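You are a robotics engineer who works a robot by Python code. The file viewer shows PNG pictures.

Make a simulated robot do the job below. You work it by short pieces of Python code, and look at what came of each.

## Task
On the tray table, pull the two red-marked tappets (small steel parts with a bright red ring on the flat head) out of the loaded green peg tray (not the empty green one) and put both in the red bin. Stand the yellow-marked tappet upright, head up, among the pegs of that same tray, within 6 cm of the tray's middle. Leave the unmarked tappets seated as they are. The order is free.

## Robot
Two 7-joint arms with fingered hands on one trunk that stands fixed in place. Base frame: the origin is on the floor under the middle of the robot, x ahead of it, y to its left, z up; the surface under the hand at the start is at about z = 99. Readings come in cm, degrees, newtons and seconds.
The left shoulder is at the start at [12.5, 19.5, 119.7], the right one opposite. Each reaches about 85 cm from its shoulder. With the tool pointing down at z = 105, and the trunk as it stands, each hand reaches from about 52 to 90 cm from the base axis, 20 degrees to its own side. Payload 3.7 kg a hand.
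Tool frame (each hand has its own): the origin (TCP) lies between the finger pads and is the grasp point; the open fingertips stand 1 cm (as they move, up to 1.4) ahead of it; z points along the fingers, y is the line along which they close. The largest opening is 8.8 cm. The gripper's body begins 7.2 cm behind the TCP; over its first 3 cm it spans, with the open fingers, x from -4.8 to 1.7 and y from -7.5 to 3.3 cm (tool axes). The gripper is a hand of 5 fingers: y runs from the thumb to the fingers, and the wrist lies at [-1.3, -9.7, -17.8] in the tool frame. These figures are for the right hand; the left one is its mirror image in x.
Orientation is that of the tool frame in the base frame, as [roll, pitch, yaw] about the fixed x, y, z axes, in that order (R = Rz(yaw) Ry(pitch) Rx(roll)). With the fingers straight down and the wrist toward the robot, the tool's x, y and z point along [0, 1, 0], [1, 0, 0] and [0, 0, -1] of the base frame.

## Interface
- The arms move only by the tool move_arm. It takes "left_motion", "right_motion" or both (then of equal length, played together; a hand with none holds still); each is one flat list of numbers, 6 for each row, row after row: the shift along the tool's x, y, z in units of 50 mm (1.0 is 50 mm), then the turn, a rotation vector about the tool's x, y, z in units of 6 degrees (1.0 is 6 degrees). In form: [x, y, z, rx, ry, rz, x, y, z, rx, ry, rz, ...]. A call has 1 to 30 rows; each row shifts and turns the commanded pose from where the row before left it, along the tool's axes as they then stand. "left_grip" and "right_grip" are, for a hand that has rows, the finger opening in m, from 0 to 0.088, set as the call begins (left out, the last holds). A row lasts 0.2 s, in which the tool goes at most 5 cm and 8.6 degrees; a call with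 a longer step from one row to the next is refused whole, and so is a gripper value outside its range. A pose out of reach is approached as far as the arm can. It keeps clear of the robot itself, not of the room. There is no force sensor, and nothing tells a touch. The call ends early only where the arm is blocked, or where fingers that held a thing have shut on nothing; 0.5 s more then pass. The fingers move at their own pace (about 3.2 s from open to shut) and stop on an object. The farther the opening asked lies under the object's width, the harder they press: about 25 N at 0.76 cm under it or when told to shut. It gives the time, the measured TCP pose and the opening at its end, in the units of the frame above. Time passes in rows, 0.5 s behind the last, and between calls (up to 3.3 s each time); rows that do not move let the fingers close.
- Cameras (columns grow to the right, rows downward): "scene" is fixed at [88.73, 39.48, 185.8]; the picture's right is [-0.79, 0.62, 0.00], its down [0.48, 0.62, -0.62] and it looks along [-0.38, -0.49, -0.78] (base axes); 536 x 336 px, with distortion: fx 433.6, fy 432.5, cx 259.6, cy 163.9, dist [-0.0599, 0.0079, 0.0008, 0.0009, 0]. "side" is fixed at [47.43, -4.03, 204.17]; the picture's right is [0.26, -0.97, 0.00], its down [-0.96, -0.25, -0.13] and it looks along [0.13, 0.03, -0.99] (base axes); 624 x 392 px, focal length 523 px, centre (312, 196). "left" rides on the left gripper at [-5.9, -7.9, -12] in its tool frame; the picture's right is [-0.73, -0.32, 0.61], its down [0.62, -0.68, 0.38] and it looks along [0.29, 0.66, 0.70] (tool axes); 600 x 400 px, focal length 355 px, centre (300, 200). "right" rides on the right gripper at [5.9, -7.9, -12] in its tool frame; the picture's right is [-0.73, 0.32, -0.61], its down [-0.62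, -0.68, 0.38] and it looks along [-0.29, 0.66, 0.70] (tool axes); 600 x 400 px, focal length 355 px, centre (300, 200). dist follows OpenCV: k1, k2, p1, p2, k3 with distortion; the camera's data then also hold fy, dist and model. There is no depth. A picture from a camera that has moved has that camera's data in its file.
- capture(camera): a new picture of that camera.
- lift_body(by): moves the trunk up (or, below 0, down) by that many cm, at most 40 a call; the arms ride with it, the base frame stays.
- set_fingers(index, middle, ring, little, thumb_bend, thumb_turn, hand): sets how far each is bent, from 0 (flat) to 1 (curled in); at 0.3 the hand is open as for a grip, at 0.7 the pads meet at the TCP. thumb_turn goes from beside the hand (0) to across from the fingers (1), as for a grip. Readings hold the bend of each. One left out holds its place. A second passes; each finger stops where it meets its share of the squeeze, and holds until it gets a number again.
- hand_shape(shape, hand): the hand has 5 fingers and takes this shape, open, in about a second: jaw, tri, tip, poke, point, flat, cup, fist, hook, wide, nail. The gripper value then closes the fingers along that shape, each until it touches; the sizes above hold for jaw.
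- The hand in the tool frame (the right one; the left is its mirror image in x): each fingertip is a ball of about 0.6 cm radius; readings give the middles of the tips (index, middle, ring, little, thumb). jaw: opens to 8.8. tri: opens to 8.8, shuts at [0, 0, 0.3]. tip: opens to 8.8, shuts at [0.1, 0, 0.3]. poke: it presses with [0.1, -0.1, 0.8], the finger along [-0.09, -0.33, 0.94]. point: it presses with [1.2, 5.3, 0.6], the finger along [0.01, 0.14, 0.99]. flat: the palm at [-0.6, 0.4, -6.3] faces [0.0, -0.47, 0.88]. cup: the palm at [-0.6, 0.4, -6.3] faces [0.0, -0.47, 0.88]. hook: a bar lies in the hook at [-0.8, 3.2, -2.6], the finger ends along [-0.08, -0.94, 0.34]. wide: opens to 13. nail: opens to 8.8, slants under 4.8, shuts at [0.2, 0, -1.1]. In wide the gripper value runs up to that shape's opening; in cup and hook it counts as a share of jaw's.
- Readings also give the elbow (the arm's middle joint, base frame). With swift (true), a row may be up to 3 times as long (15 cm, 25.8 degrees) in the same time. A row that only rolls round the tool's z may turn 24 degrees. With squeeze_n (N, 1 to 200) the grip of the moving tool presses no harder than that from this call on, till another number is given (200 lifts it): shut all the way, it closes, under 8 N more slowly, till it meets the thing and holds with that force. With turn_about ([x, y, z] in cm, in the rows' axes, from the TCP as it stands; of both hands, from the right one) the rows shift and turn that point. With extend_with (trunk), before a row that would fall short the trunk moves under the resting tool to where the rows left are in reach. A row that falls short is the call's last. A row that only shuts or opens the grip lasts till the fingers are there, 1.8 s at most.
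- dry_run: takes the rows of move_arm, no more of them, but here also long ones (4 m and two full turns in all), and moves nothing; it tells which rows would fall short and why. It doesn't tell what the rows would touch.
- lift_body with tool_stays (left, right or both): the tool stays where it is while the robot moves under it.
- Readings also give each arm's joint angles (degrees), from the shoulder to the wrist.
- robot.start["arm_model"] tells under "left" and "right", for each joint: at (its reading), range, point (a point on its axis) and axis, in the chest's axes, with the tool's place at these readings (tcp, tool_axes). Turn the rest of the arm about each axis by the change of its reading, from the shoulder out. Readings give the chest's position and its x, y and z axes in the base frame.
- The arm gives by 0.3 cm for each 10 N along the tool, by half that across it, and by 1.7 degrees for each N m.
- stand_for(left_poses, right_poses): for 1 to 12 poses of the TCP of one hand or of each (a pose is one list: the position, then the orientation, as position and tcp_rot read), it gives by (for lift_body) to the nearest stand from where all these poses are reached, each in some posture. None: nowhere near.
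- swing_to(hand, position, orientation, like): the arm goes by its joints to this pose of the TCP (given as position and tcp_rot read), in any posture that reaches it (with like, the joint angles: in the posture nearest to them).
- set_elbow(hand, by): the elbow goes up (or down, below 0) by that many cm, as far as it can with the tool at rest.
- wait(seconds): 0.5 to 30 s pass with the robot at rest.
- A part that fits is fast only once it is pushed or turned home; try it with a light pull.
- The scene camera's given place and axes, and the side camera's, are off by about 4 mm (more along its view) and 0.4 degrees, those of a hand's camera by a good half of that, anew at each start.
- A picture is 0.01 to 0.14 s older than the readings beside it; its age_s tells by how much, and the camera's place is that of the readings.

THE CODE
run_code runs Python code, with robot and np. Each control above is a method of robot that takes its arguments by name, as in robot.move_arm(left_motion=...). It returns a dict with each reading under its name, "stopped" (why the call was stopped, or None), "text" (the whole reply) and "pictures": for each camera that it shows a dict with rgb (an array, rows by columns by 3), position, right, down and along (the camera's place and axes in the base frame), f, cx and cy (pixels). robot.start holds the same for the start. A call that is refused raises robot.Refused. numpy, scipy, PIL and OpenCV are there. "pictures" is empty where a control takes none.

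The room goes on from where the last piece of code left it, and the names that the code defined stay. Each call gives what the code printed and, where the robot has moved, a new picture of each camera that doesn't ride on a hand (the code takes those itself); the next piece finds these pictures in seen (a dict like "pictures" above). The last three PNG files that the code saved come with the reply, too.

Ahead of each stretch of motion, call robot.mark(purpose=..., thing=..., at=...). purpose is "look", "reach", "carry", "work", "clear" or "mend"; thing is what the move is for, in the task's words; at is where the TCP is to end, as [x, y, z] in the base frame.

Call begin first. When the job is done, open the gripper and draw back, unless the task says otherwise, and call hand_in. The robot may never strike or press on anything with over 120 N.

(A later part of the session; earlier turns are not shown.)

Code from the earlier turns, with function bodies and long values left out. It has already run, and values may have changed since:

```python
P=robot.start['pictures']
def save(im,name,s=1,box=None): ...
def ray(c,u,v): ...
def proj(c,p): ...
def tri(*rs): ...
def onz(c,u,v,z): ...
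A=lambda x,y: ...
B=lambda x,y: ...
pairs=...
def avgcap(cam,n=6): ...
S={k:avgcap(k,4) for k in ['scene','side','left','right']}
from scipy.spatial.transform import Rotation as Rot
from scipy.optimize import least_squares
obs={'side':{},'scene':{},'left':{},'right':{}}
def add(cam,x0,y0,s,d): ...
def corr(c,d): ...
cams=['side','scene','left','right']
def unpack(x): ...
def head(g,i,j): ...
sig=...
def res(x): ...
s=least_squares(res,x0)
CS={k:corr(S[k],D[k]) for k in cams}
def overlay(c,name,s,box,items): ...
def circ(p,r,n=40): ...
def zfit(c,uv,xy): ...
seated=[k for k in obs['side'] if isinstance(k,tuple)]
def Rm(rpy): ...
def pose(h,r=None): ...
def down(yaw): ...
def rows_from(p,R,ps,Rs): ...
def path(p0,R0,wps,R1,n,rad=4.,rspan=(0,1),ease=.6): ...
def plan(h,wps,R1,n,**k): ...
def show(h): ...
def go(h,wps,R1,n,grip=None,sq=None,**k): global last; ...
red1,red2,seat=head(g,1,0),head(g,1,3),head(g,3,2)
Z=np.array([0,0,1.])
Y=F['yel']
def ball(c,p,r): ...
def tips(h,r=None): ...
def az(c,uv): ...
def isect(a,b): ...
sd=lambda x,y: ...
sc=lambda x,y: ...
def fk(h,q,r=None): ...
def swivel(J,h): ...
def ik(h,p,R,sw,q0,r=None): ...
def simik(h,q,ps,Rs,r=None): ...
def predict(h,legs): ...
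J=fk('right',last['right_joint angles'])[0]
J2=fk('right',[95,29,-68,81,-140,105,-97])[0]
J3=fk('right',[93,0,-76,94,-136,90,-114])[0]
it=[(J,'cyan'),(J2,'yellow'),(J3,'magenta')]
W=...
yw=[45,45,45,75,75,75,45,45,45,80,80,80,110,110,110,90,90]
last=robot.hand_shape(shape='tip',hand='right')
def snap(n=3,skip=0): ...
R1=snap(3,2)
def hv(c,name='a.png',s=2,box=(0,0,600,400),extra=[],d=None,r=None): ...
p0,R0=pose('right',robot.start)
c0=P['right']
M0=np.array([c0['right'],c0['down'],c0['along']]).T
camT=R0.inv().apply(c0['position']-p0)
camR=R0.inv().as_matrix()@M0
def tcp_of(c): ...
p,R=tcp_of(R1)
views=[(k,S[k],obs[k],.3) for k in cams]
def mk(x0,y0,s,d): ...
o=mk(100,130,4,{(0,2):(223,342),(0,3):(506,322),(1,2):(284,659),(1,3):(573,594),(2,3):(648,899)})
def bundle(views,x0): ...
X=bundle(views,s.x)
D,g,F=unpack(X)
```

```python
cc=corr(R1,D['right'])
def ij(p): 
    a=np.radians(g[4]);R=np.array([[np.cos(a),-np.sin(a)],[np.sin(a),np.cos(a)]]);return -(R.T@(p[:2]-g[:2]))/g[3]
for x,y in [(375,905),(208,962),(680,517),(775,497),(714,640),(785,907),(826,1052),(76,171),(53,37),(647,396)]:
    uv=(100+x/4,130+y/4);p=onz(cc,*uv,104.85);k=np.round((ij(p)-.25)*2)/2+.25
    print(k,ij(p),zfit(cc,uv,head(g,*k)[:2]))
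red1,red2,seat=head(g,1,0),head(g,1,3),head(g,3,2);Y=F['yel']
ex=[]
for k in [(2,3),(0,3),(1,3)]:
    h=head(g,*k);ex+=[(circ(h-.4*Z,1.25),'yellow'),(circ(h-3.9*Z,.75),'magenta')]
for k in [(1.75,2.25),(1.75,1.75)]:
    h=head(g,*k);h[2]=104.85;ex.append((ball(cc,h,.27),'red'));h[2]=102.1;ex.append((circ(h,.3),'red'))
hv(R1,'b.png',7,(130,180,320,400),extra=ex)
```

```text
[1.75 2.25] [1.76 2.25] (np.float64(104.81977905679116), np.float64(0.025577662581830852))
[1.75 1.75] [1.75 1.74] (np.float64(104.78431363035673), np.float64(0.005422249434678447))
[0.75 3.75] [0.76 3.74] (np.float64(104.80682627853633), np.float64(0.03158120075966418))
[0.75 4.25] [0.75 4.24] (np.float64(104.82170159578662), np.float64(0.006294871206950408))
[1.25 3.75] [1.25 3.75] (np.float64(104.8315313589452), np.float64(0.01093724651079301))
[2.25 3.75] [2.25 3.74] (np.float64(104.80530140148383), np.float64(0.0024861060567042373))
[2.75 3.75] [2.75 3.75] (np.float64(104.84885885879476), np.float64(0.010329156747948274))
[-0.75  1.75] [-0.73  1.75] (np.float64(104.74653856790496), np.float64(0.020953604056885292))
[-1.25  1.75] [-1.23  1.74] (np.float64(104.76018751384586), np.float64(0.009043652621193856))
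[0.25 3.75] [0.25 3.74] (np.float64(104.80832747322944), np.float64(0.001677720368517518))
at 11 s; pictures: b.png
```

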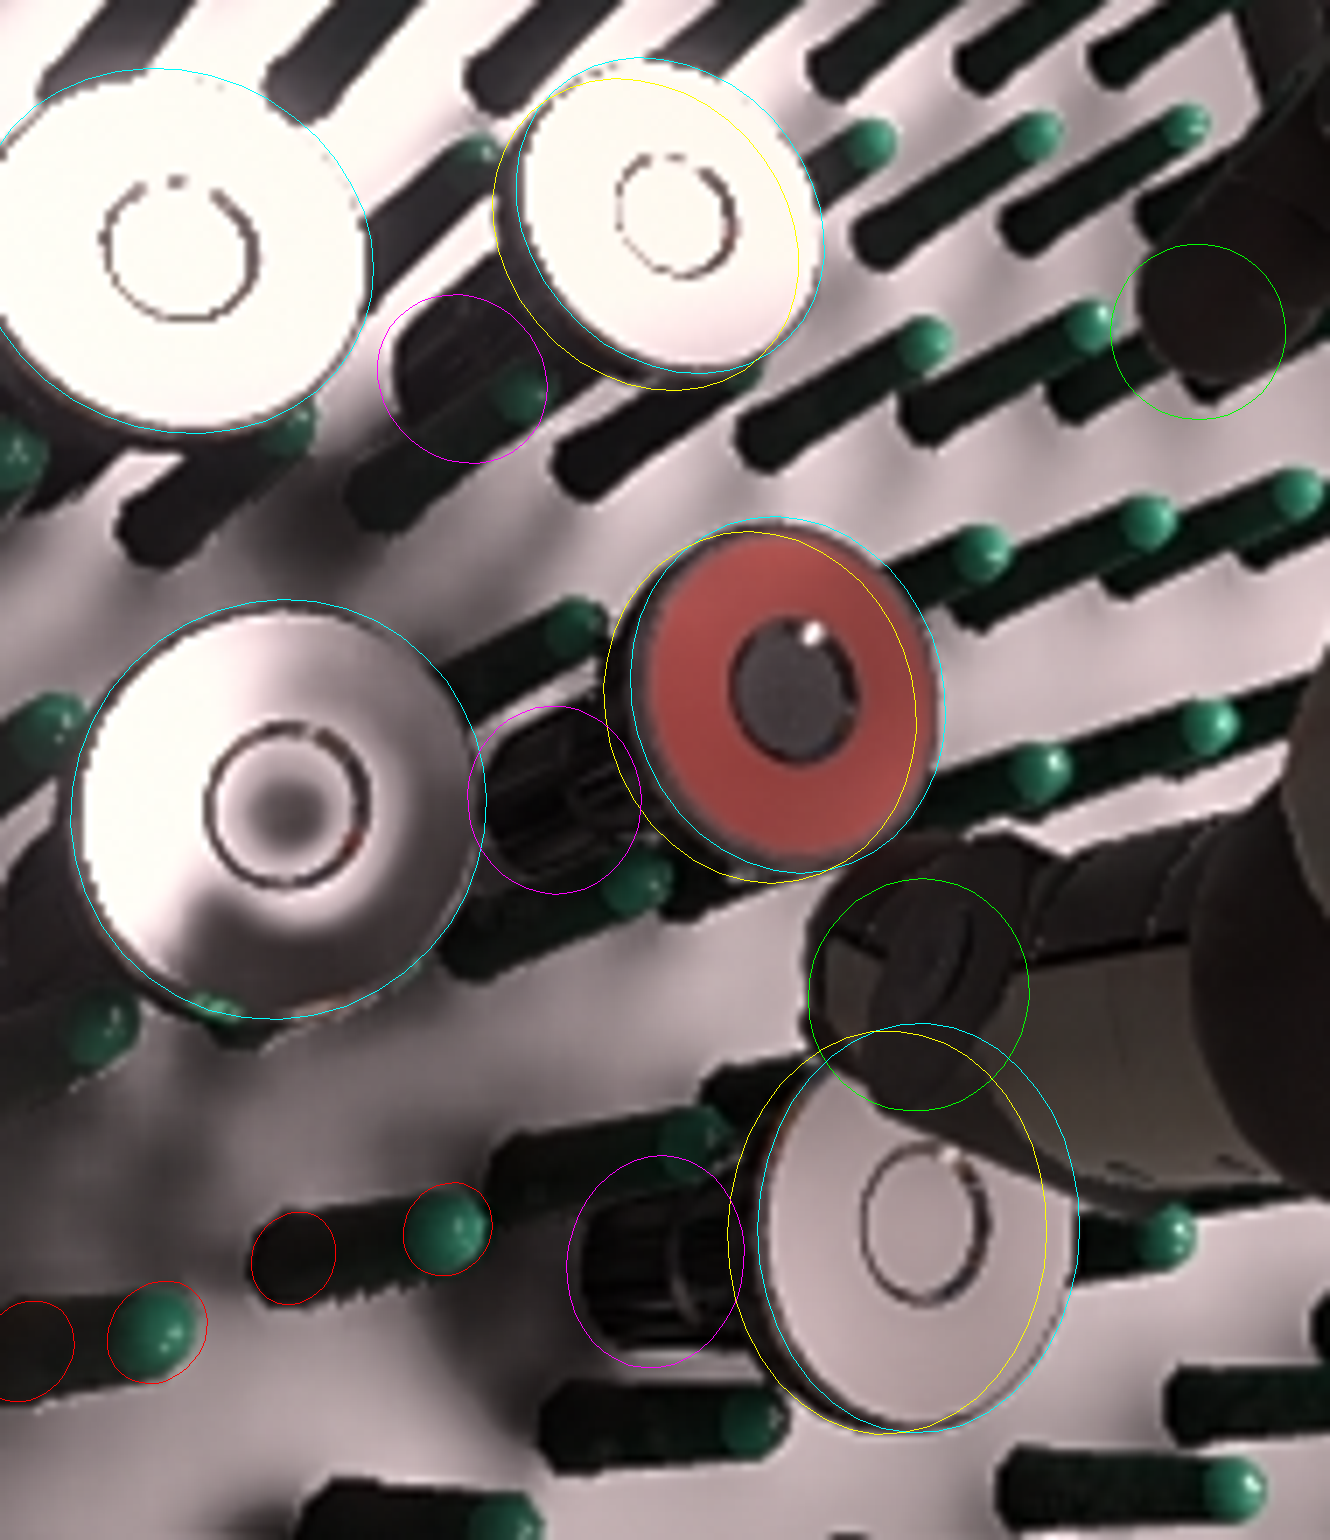

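```python
cmd=tcp_of(R1)
def mv(wps,R1,n,grip=None,sq=None,tail=0,lead=0,**k):
    global last,cmd
    p,R=cmd;R1=R if R1 is None else R1
    ps,Rs=path(p,R,wps,R1,n,**k)
    a={'right_motion':[0.]*6*lead+rows_from(p,R,ps,Rs)+[0.]*6*tail}
    if grip is not None:a['right_grip']=grip
    if sq is not None:a['squeeze_n']=sq
    last=robot.move_arm(**a);show('right')
    cmd=(np.array(wps[-1],float),R1) if not last['stopped'] else pose('right');print(' cmd',cmd[0])
    return last
def gr(w,sq=None):
    global last
    a={'right_motion':[0.]*6,'right_grip':w}
    if sq is not None:a['squeeze_n']=sq
    last=robot.move_arm(**a);show('right')
def lev(yaw): return down(yaw)*Rot.from_euler('x',-2,degrees=True)
def tcp_for(h,R,dz=-.28): return h+dz*Z-R.apply([.03,-.05,.26])
mv([tcp_for(red2,lev(45))],lev(45),5)
R2=snap(3,1);print(tcp_of(R2)[0]);hv(R2,'b.png',5,(140,130,420,400))
```

```text
11.9 None 
 position: [72.32, -18.46, 105.79] 
 tcp_rot: [178.1, -0.2, 45.0] 
 finger_gap: 3.76 
 fingertips: [[0.02, 2.46, 0.33], [-0.72, -0.36, -3.98], [-2.12, -0.64, -4.64], [-3.1, -0.76, -5.2], [0.04, -2.57, 0.14]] 
 bend: [0.53, 0.93, 0.95, 0.96, 0.54, 1.0] 
 joint angles: [104.0, 30.7, -83.1, 81.5, -130.5, 98.7, -89.6] 
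 elbow: [42.37, -33.77, 120.11] [10.52, -0.12, 120.3]
 cmd [ 72.41 -18.74 105.95]
[ 72.59 -18.5  106.03]
at 12 s; pictures: scene, side, b.png
```

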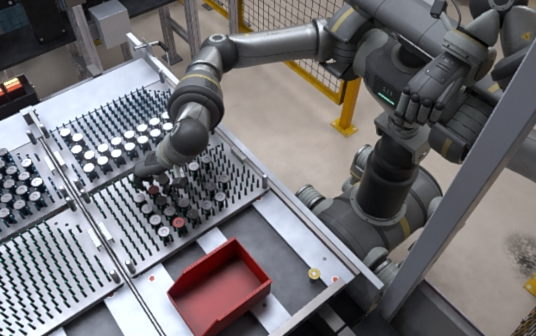

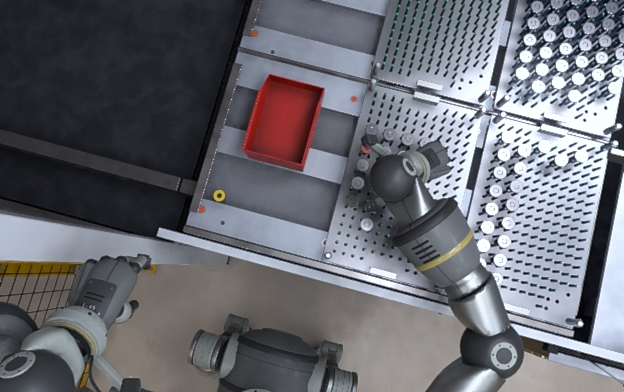

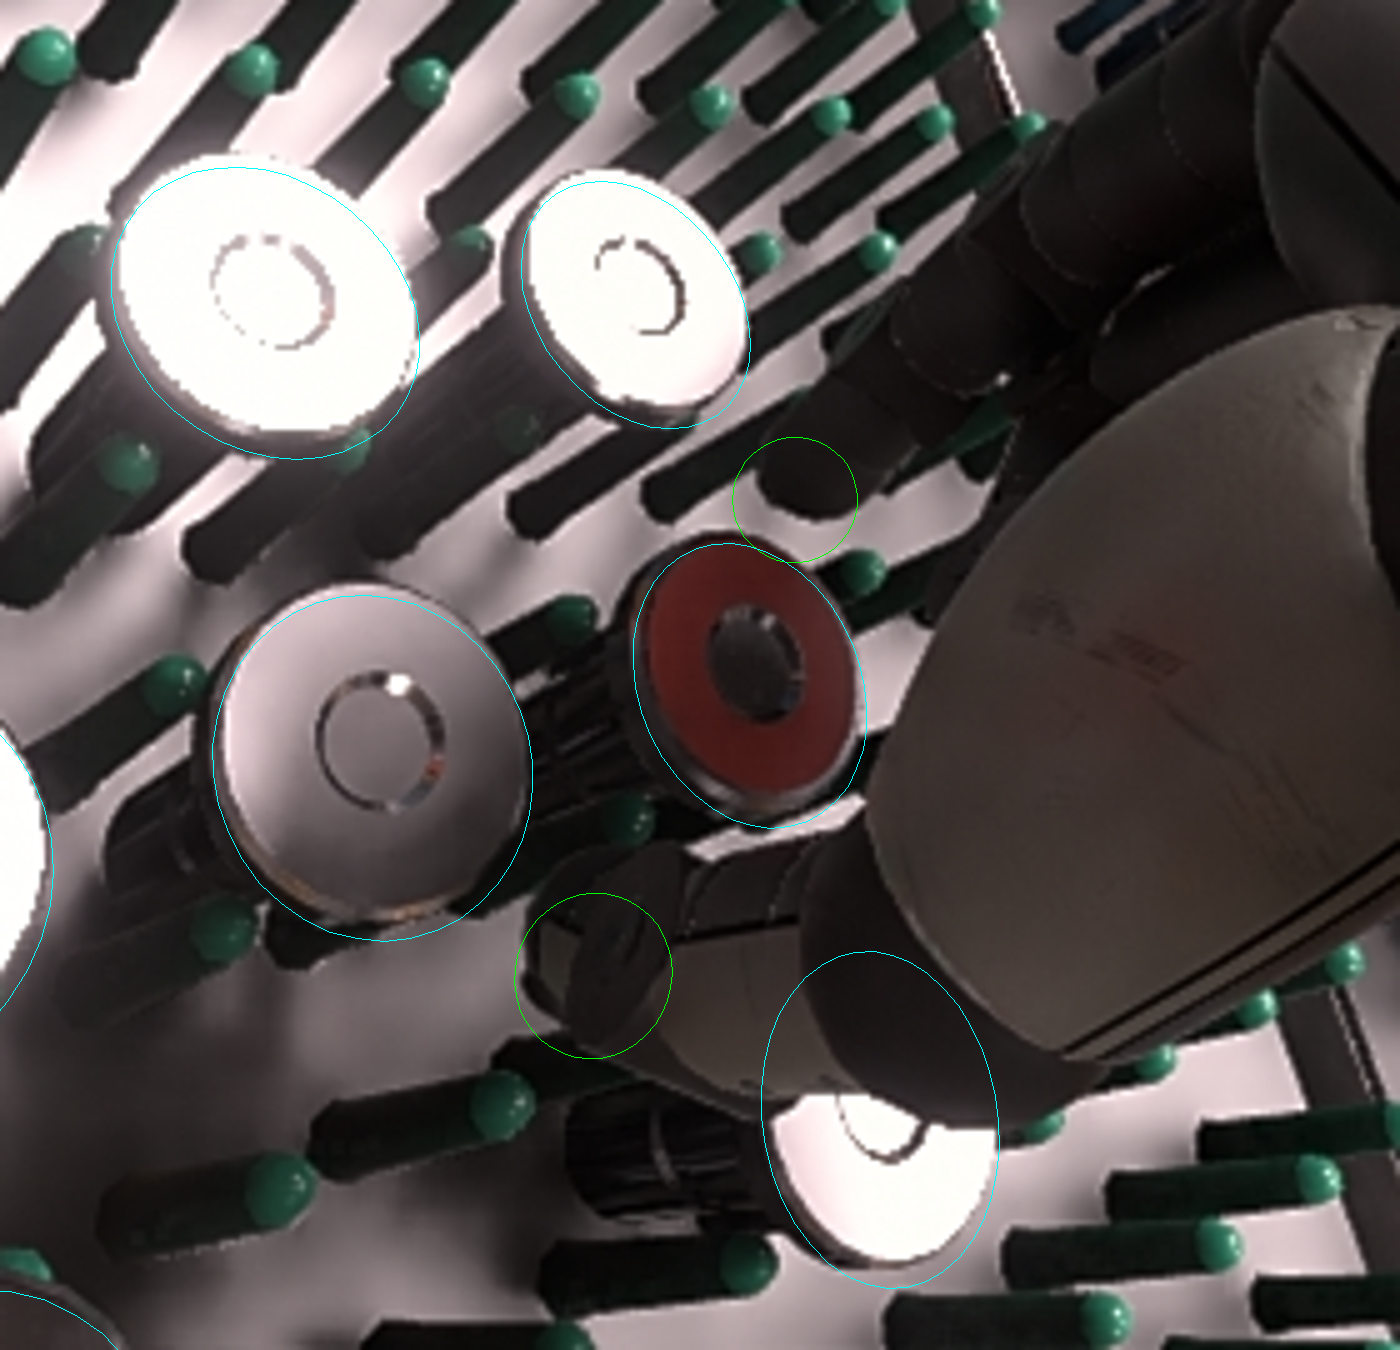

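```python
from scipy import ndimage as ndi
def pegdet(c):
    im=c['rgb'].astype(float);gm=im[...,1]-im[...,0]
    sm=ndi.gaussian_filter(gm,2.5);mx=(sm==ndi.maximum_filter(sm,11))&(sm>30)
    out=[]
    for v,u in zip(*np.nonzero(mx)):
        if u<10 or v<10 or u>589 or v>389: continue
        w=gm[v-9:v+10,u-9:u+10];m=w>.55*sm[v,u];lab,_=ndi.label(m);l=lab[9,9] or np.bincount(lab[7:12,7:12].ravel()[lab[7:12,7:12].ravel()>0]).argmax()
        m=ndi.binary_fill_holes(lab==l);yy,xx=np.nonzero(m);out.append((u-9+xx.mean()+.5,v-9+yy.mean()+.5))
    return np.array(out)
PEG=np.array([np.r_[head(g,i,j)[:2],104.85] for i in np.arange(-1.75,6.3,.5) for j in np.arange(-.25,5.3,.5)])
def pnp(c,heads={},verbose=True):
    det=pegdet(c);d=D['right'].copy()
    for th in [9,4,2.5]:
        cc=corr(c,d);vis=(PEG-cc['position'])@cc['along']>3;PG=PEG[vis];uv=proj(cc,PG)
        dd=np.linalg.norm(det[:,None]-uv[None],axis=2);k=dd.argmin(1);ok=dd.min(1)<th
        Pw=np.array(list(PG[k[ok]])+[head(g,*m)+.04*Z for m in heads]);U=np.array(list(det[ok])+list(heads.values()))
        s=least_squares(lambda d:np.r_[((proj(corr(c,d),Pw)-U)/.6).ravel(),(d-D['right'])/[.3,.3,.3,.3,.3,.3]],d,loss='soft_l1');d=s.x
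    if verbose:print('pnp n',ok.sum(),'rms',np.sqrt(np.mean(s.fun**2))*.6,'d',d)
    return d
d1=pnp(R1);d2=pnp(R2)
camT=np.array([5.9,-7.9,-12.])
toolcam=dict(R2,position=camT,right=camR[:,0],down=camR[:,1],along=camR[:,2])
def true_tcp(c,d):
    cc=corr(c,d);tc=corr(toolcam,Dm)
    R=Rot.from_matrix(np.array([cc['right'],cc['down'],cc['along']]).T@np.array([tc['right'],tc['down'],tc['along']]))
    return cc['position']-R.apply(tc['position']),R
Dm=(d1+d2+D['right'])/3;print(Dm)
for c,d in [(R1,d1),(R2,d2)]:
    p,R=true_tcp(c,d);print(p,R.as_euler('xyz',degrees=True),tcp_of(c)[0],'head in tool',R.inv().apply(red2-p))
def hv2(c,d,name='b.png',s=5,box=(140,130,420,400),extra=[],r=None):
    cc=corr(c,d);p,R=true_tcp(c,d);T=p+R.apply(np.array((r or last)['right_fingertips']))
    overlay(cc,name,s,box,[(ball(cc,t,.6),'lime') for t in T[[0,1,4]]]+[(circ(head(g,*k),1.25),'cyan') for k in seated if (head(g,*k)-cc['position'])@cc['along']>3]+extra)
hv2(R2,d2);hv2(S['right'],D['right'],'a.png',4,(180,100,480,400),r=robot.start)
```

```text
pnp n 46 rms 0.40485448127143203 d [ 0.09 -0.04  0.15 -0.4  -0.31  0.05]
pnp n 38 rms 0.41921679764010134 d [ 0.08  0.14  0.15 -0.4  -0.33 -0.01]
[ 0.08  0.05  0.15 -0.32 -0.29  0.02]
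[ 72.24 -18.88 109.43] [-179.97    0.04   45.  ] [ 72.17 -18.88 109.4 ] head in tool [ 0.26 -0.02  3.47]
[ 72.38 -18.49 106.  ] [178.24  -0.19  45.08] [ 72.47 -18.51 106.05] head in tool [-0.12  0.15  0.05]
at 12 s; pictures: b.png, a.png
```

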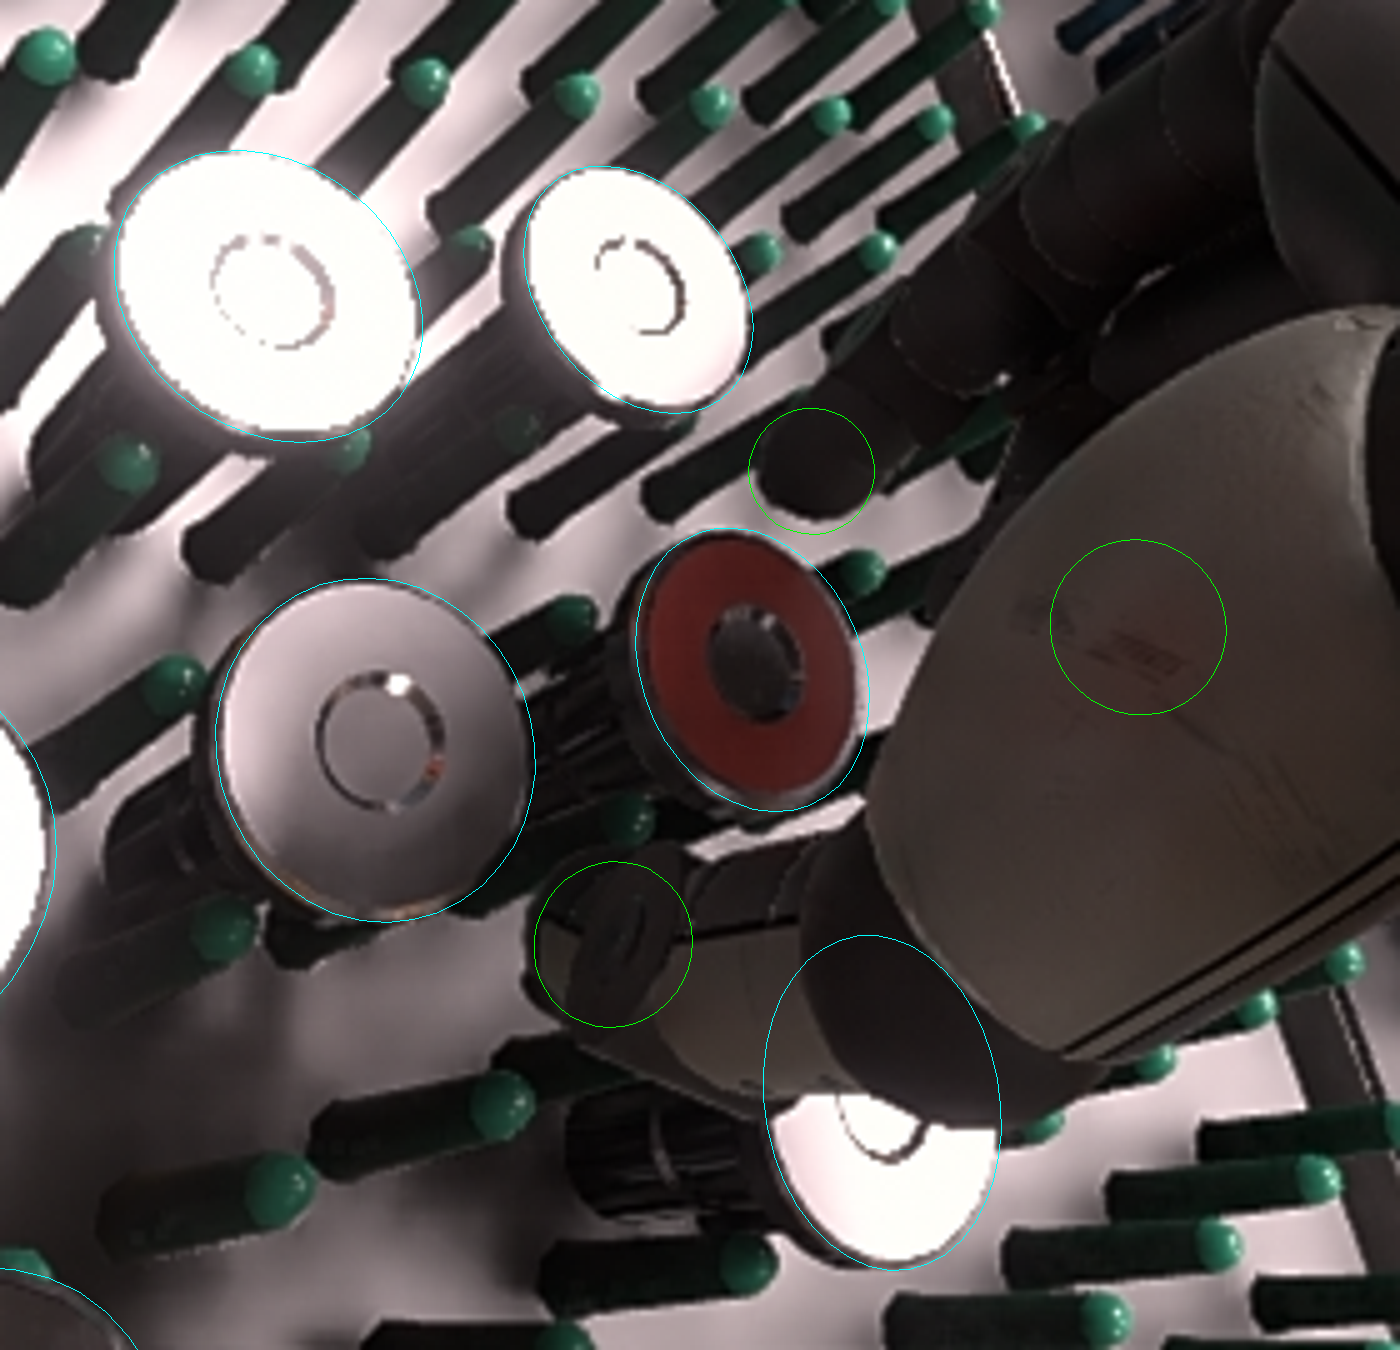

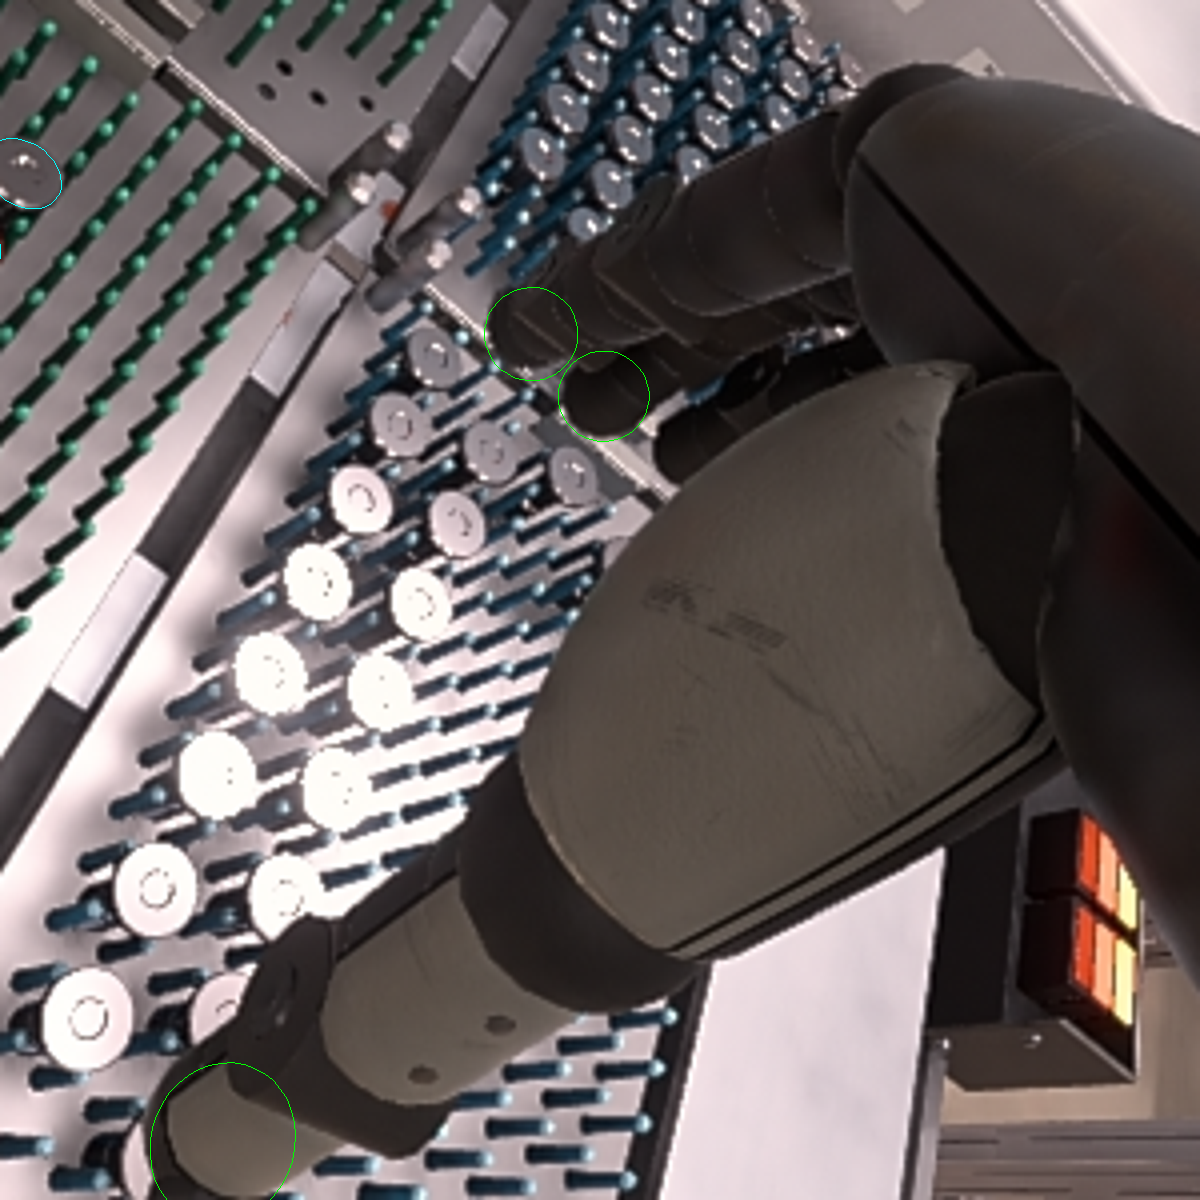

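```python
cmd=(true_tcp(R2,d2)[0],cmd[1])
mv([cmd[0]+[.03,-.2,-.06]],None,1,grip=0.0,sq=7,tail=6)
R3=snap(3,2);d3=pnp(R3);print(true_tcp(R3,d3)[0]);hv2(R3,d3)
```

```text
13.8 None 
 position: [72.36, -18.74, 105.86] 
 tcp_rot: [178.1, -0.2, 45.0] 
 finger_gap: 2.22 
 fingertips: [[0.09, 1.62, 0.28], [-0.75, -0.23, -4.53], [-2.06, -0.63, -5.16], [-3.02, -0.68, -5.58], [-0.06, -1.61, 0.18]] 
 bend: [0.61, 0.97, 0.98, 1.0, 0.61, 1.0] 
 joint angles: [104.0, 30.9, -83.1, 81.5, -130.5, 98.5, -89.8] 
 elbow: [42.6, -33.86, 119.94] [10.52, -0.12, 120.3]
 cmd [ 72.41 -18.69 105.94]
pnp n 39 rms 0.40609442042456373 d [ 0.14  0.05  0.07 -0.44 -0.32  0.12]
[ 72.43 -18.73 105.96]
at 14 s; pictures: scene, side, b.png
```

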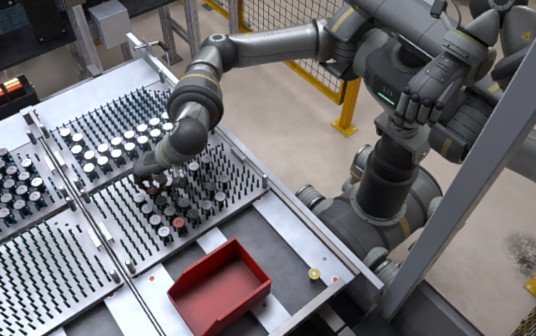

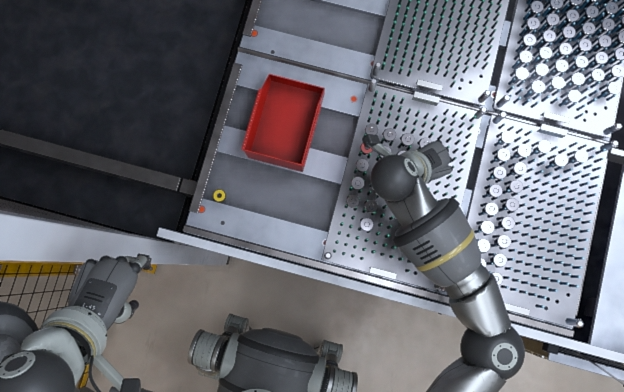

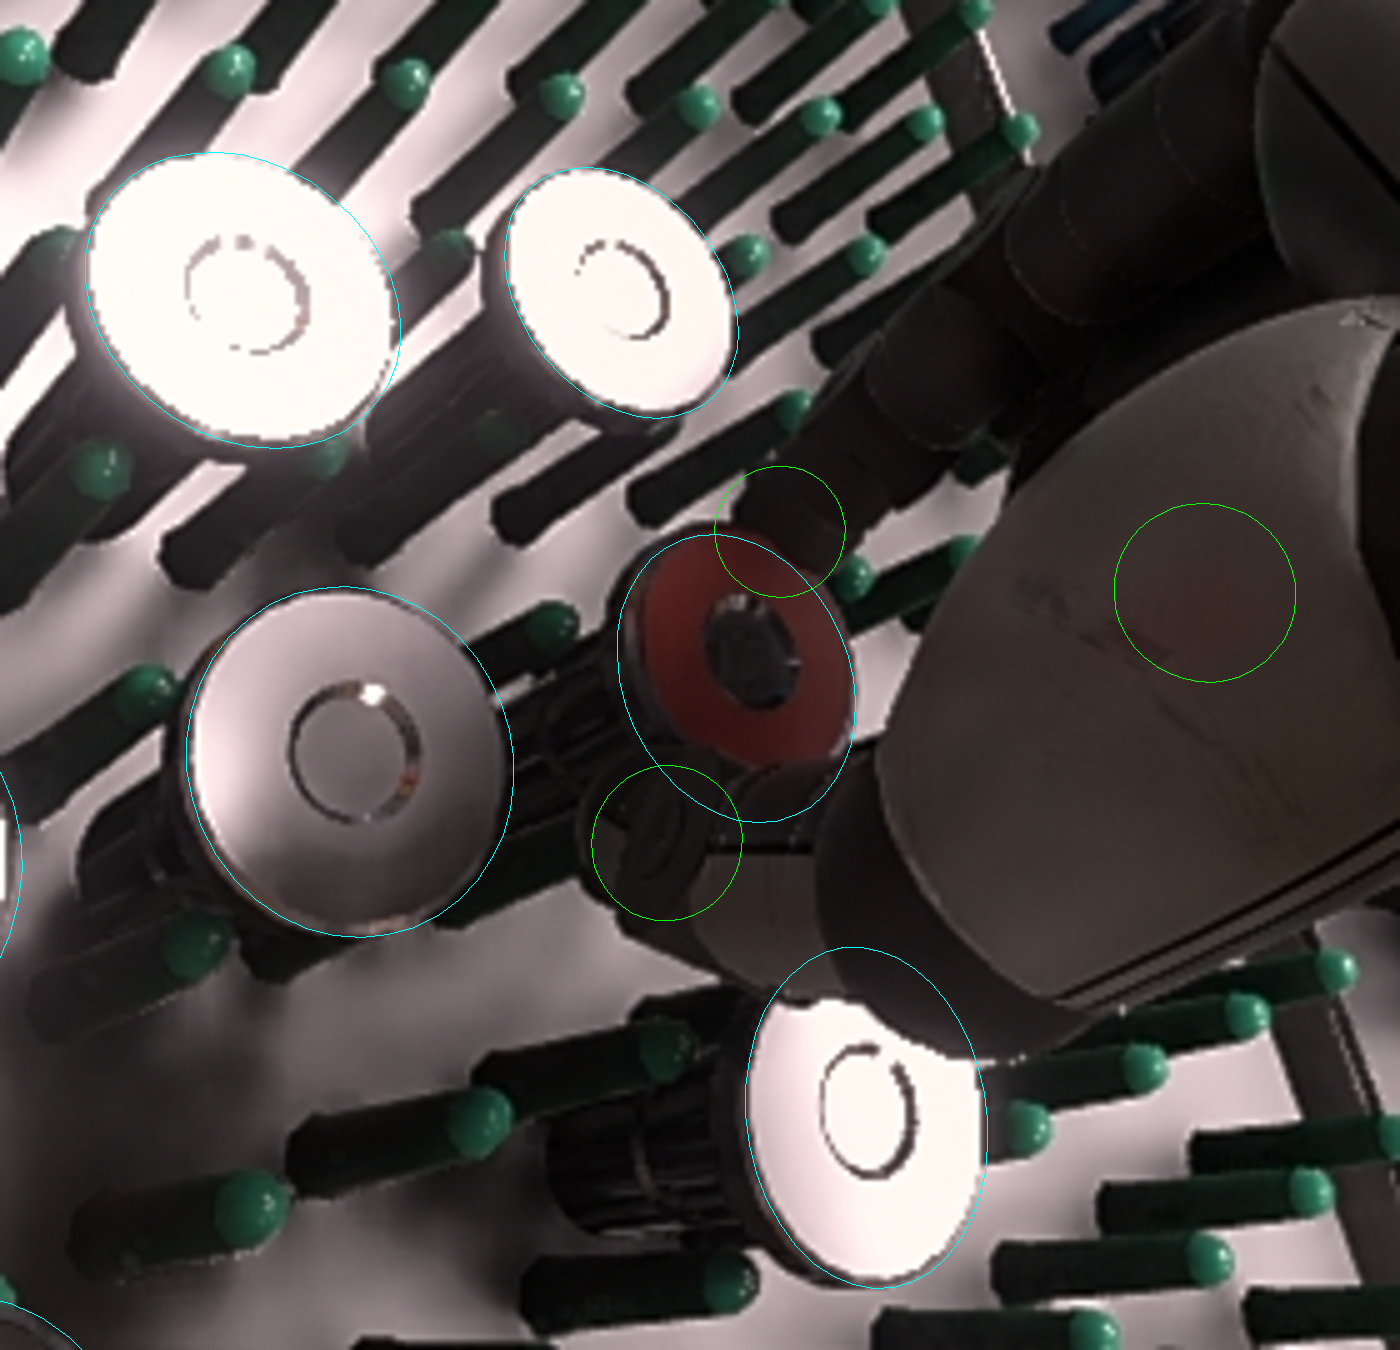

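```python
robot.mark(purpose='work',thing='first red-marked tappet',at=[float(v) for v in cmd[0]+5.5*Z])
mv([cmd[0]+5.5*Z],None,7)
seated.remove((1,3))
R4=snap(3,1);d4=pnp(R4);print(true_tcp(R4,d4)[0]);hv2(R4,d4)
```

```text
15.5 None 
 position: [72.48, -18.9, 111.24] 
 tcp_rot: [178.1, -0.2, 45.0] 
 finger_gap: 2.22 
 fingertips: [[0.09, 1.62, 0.28], [-0.74, -0.24, -4.83], [-2.08, -0.57, -5.46], [-3.12, -0.58, -5.76], [-0.06, -1.61, 0.18]] 
 bend: [0.61, 1.0, 1.0, 1.0, 0.61, 1.0] 
 joint angles: [108.9, 30.1, -81.5, 79.7, -127.8, 101.9, -93.2] 
 elbow: [42.25, -33.7, 122.62] [10.52, -0.12, 120.31]
 cmd [ 72.41 -18.69 111.44]
pnp n 41 rms 0.34397475394020677 d [ 0.    0.02  0.23 -0.43 -0.24  0.05]
[ 72.39 -18.78 111.38]
at 16 s; pictures: scene, side, b.png
```

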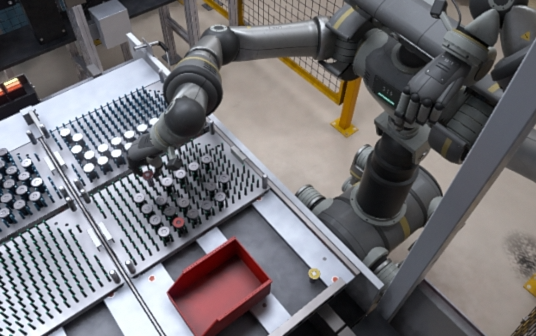

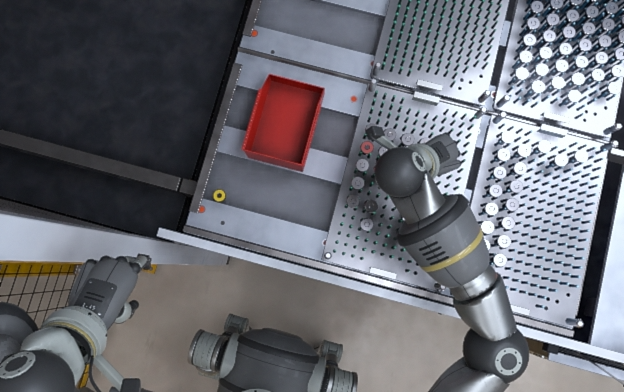

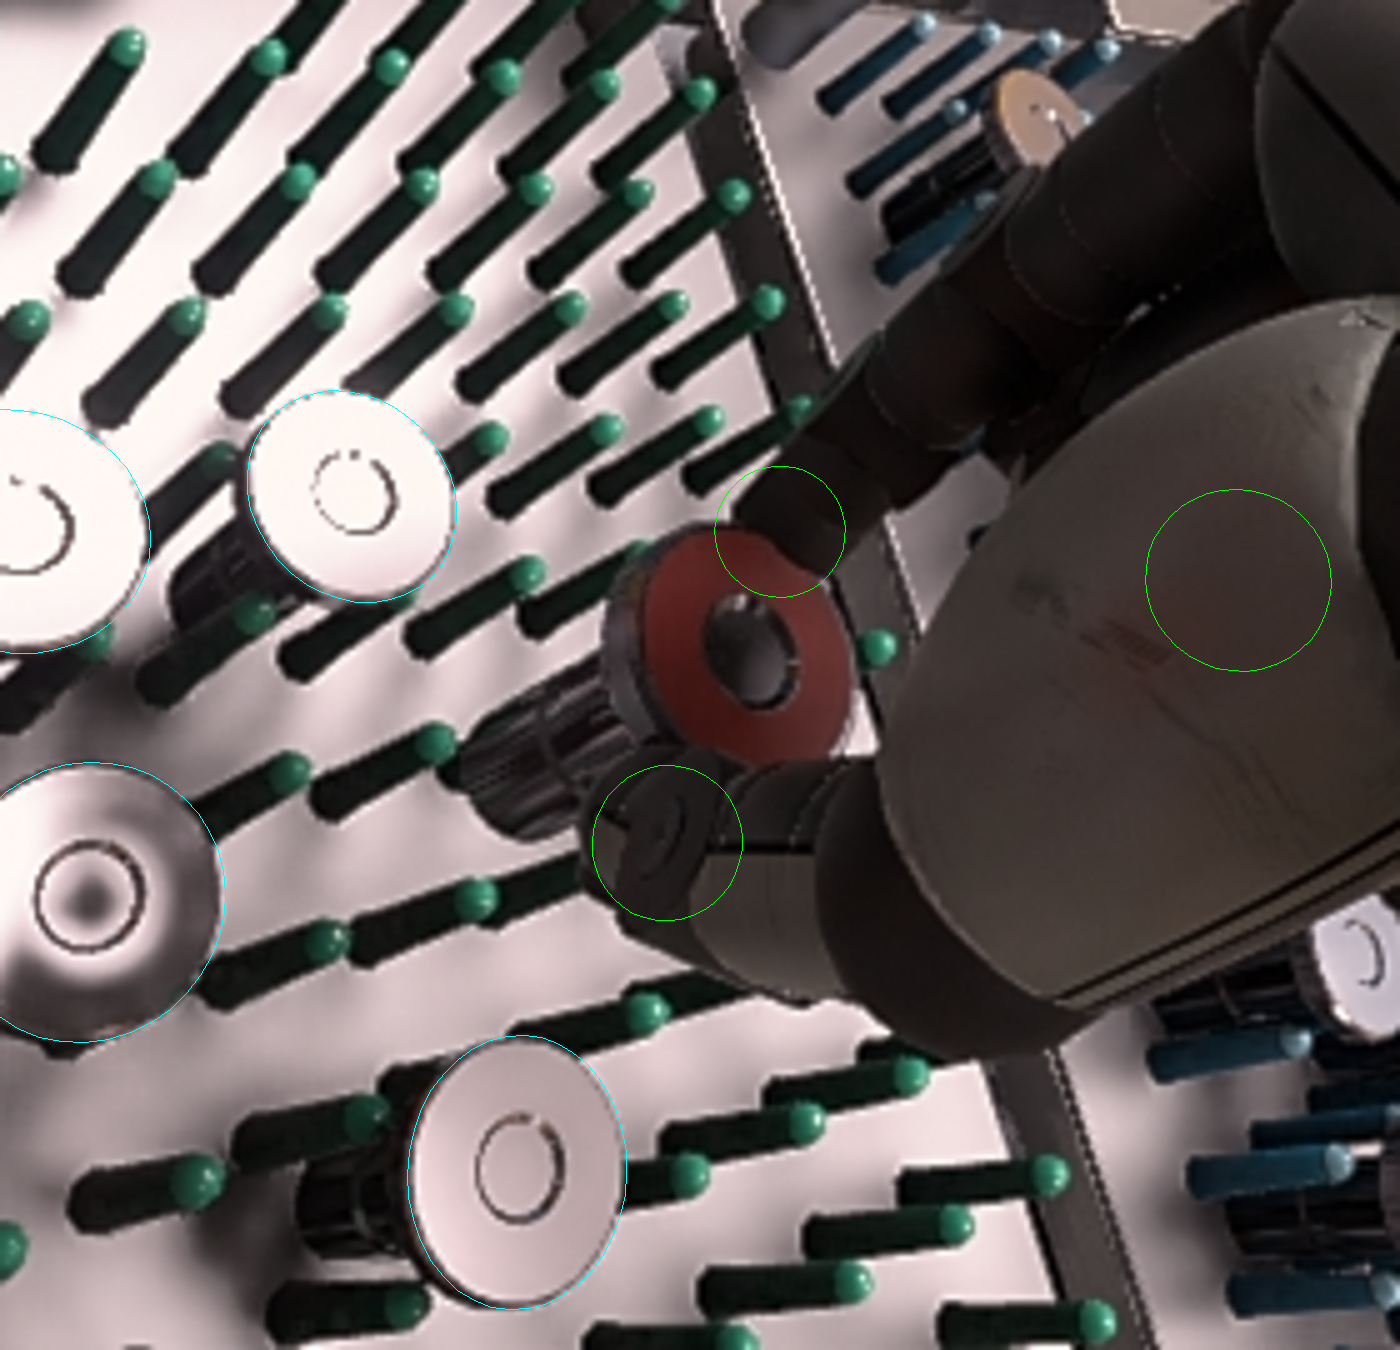

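```python
CS={k:corr(S[k],D[k]) for k in cams}
bn={}
for k in ['bin1','bin2','bin3']:
    a,b=pairs[k];bn[k]=tri(ray(CS['scene'],60+a[0]/4,110+a[1]/4),ray(CS['side'],180+b[0]/4,60+b[1]/4))[0]
print(bn,F['dot1']);fl=zfit(CS['scene'],(60+706/4,110+574/4),bn['bin1'][:2]+.25);print(fl)
B1=np.array([74.5,11.7,105.1])
W=[[72.6,-15,114],[74.5,11.7,114.5],B1]
ps,Rs=path(*cmd,W,lev(80),19,rad=6)
dr=robot.dry_run(right_motion=rows_from(*cmd,ps,Rs))['text'];print(dr)
if 'every row' in dr and fl[0]<101.2:
    robot.mark(purpose='carry',thing='first red-marked tappet',at=[float(v) for v in B1])
    mv(W,lev(80),19,rad=6)
    R5=snap(3,1);save(R5['rgb'],'b.png',2)
```

```text
{'bin1': array([ 65.68,   2.96, 107.57]), 'bin2': array([ 65.66,  14.92, 107.57]), 'bin3': array([ 82.27,   3.21, 104.09])} [ 82.92  -2.98 100.56]
(np.float64(100.83144221068325), np.float64(0.2917830721803494))
every row is in reach
right fingertips at the last pose, as now bent (base frame): [[76.2, 11.3, 104.8], [74.2, 10.9, 109.9], [73.5, 9.6, 110.4], [73.3, 8.6, 110.8], [73.1, 11.8, 104.8]]
18.3 stopped in row 13 (right hand): the held thing left the tool; the commanded pose is now the measured one 
 position: [74.36, 6.26, 114.25] 
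 tcp_rot: [178.2, 0.3, 68.0] 
 finger_gap: 0.64 
 fingertips: [[0.02, 0.92, 0.34], [-0.71, -0.3, -3.98], [-2.15, -0.61, -4.78], [-3.03, -0.71, -5.21], [-0.01, -0.86, 0.17]] 
 bend: [0.65, 0.93, 0.95, 0.97, 0.68, 1.0] 
 joint angles: [114.9, -4.1, -84.1, 50.4, -123.0, 90.7, -106.5] 
 elbow: [44.95, -14.26, 125.85] [10.44, 0.13, 120.09]
 cmd [ 74.36   6.26 114.25]
at 18 s; pictures: scene, side, b.png
```

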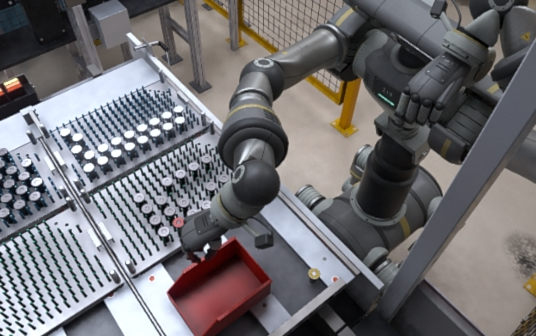

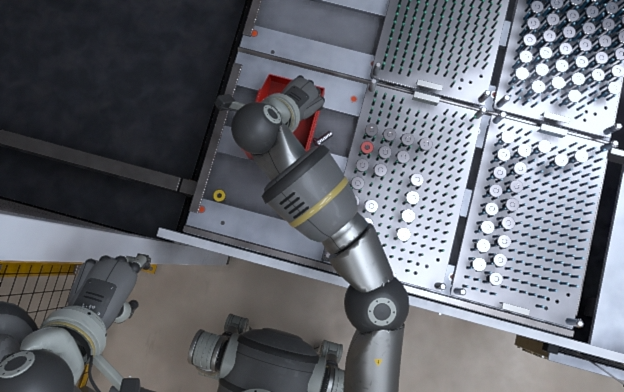

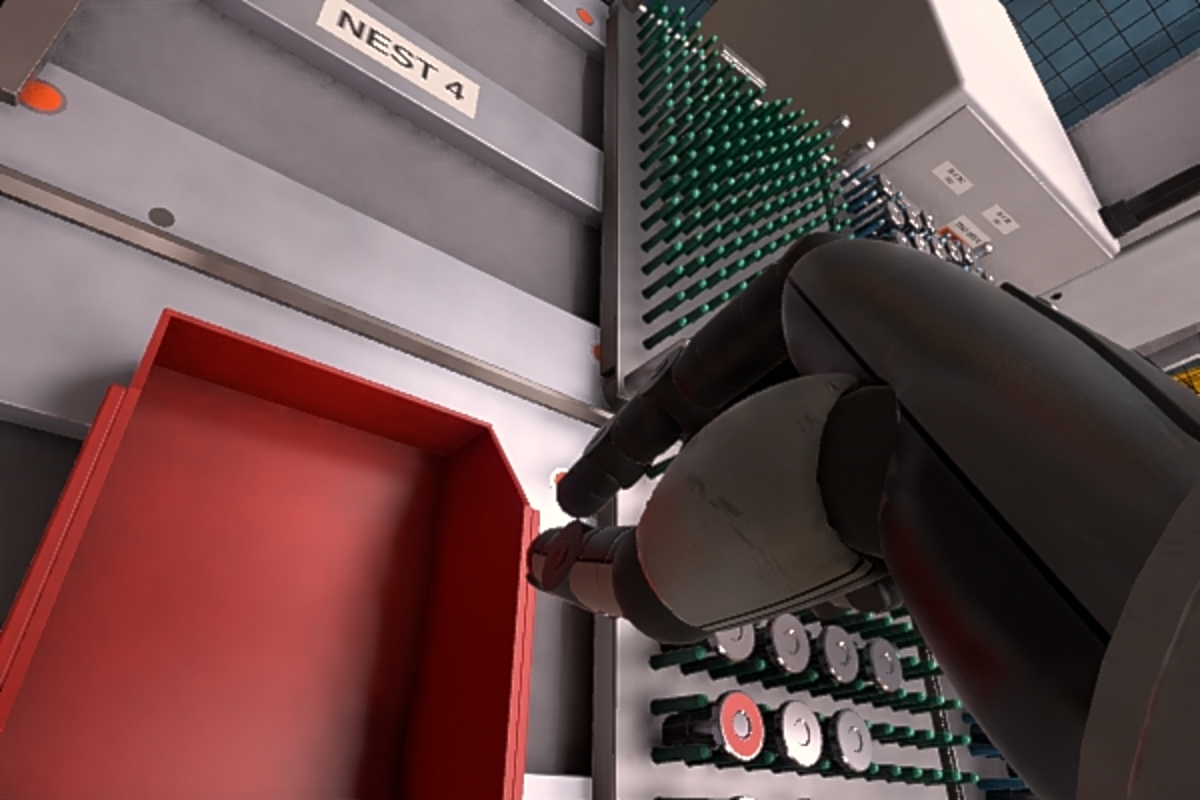

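```python
print(last['text'])
T={k:avgcap(k,6) for k in ['scene','side','right']}
save(T['side']['rgb'],'a.png',12,(290,100,390,175))
save(T['scene']['rgb'],'b.png',10,(150,200,260,300))
save((255*(T['right']['rgb']/255.)**.6).astype(np.uint8),'c.png',5,(220,200,460,400))
```

```text
t: 18.3
left_position: [39.59, 17.07, 136.82]
left_tcp_rot: [-179.9, -0.3, 90.1]
left_finger_gap: 3.86
left_shape: tip
left_bend: [0.52, 0.93, 0.95, 0.96, 0.52, 1.0]
left_fingertips: [[-0.04, 2.48, 0.46], [0.68, -0.29, -3.93], [2.05, -0.6, -4.65], [3.0, -0.75, -5.17], [0.04, -2.59, 0.2]]
left_joint angles: [149.3, 50.5, -66.9, 116.0, 108.3, -113.7, 70.2]
left_elbow: [27.95, 43.66, 137.03]
right_position: [74.36, 6.26, 114.25]
right_tcp_rot: [178.2, 0.3, 68.0]
right_finger_gap: 0.64
right_shape: tip
right_bend: [0.65, 0.93, 0.95, 0.97, 0.68, 1.0]
right_fingertips: [[0.02, 0.92, 0.34], [-0.71, -0.3, -3.98], [-2.15, -0.61, -4.78], [-3.03, -0.71, -5.21], [-0.01, -0.86, 0.17]]
right_joint angles: [114.9, -4.1, -84.1, 50.4, -123.0, 90.7, -106.5]
right_elbow: [44.95, -14.26, 125.85]
right joints allow a turn about the tool's z of: [20.0, -60.0]
trunk travel left (down, up): [-21.7, 19.9]
chest position: [10.44, 0.13, 120.09]
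chest axes: [[0.9677, -0.0002, -0.2519], [0.0001, 1.0, -0.0005], [0.2519, 0.0005, 0.9677]]
stopped in row 13 (right hand): the held thing left the tool; the commanded pose is now the measured one
at 18 s; pictures: a.png, b.png, c.png
```

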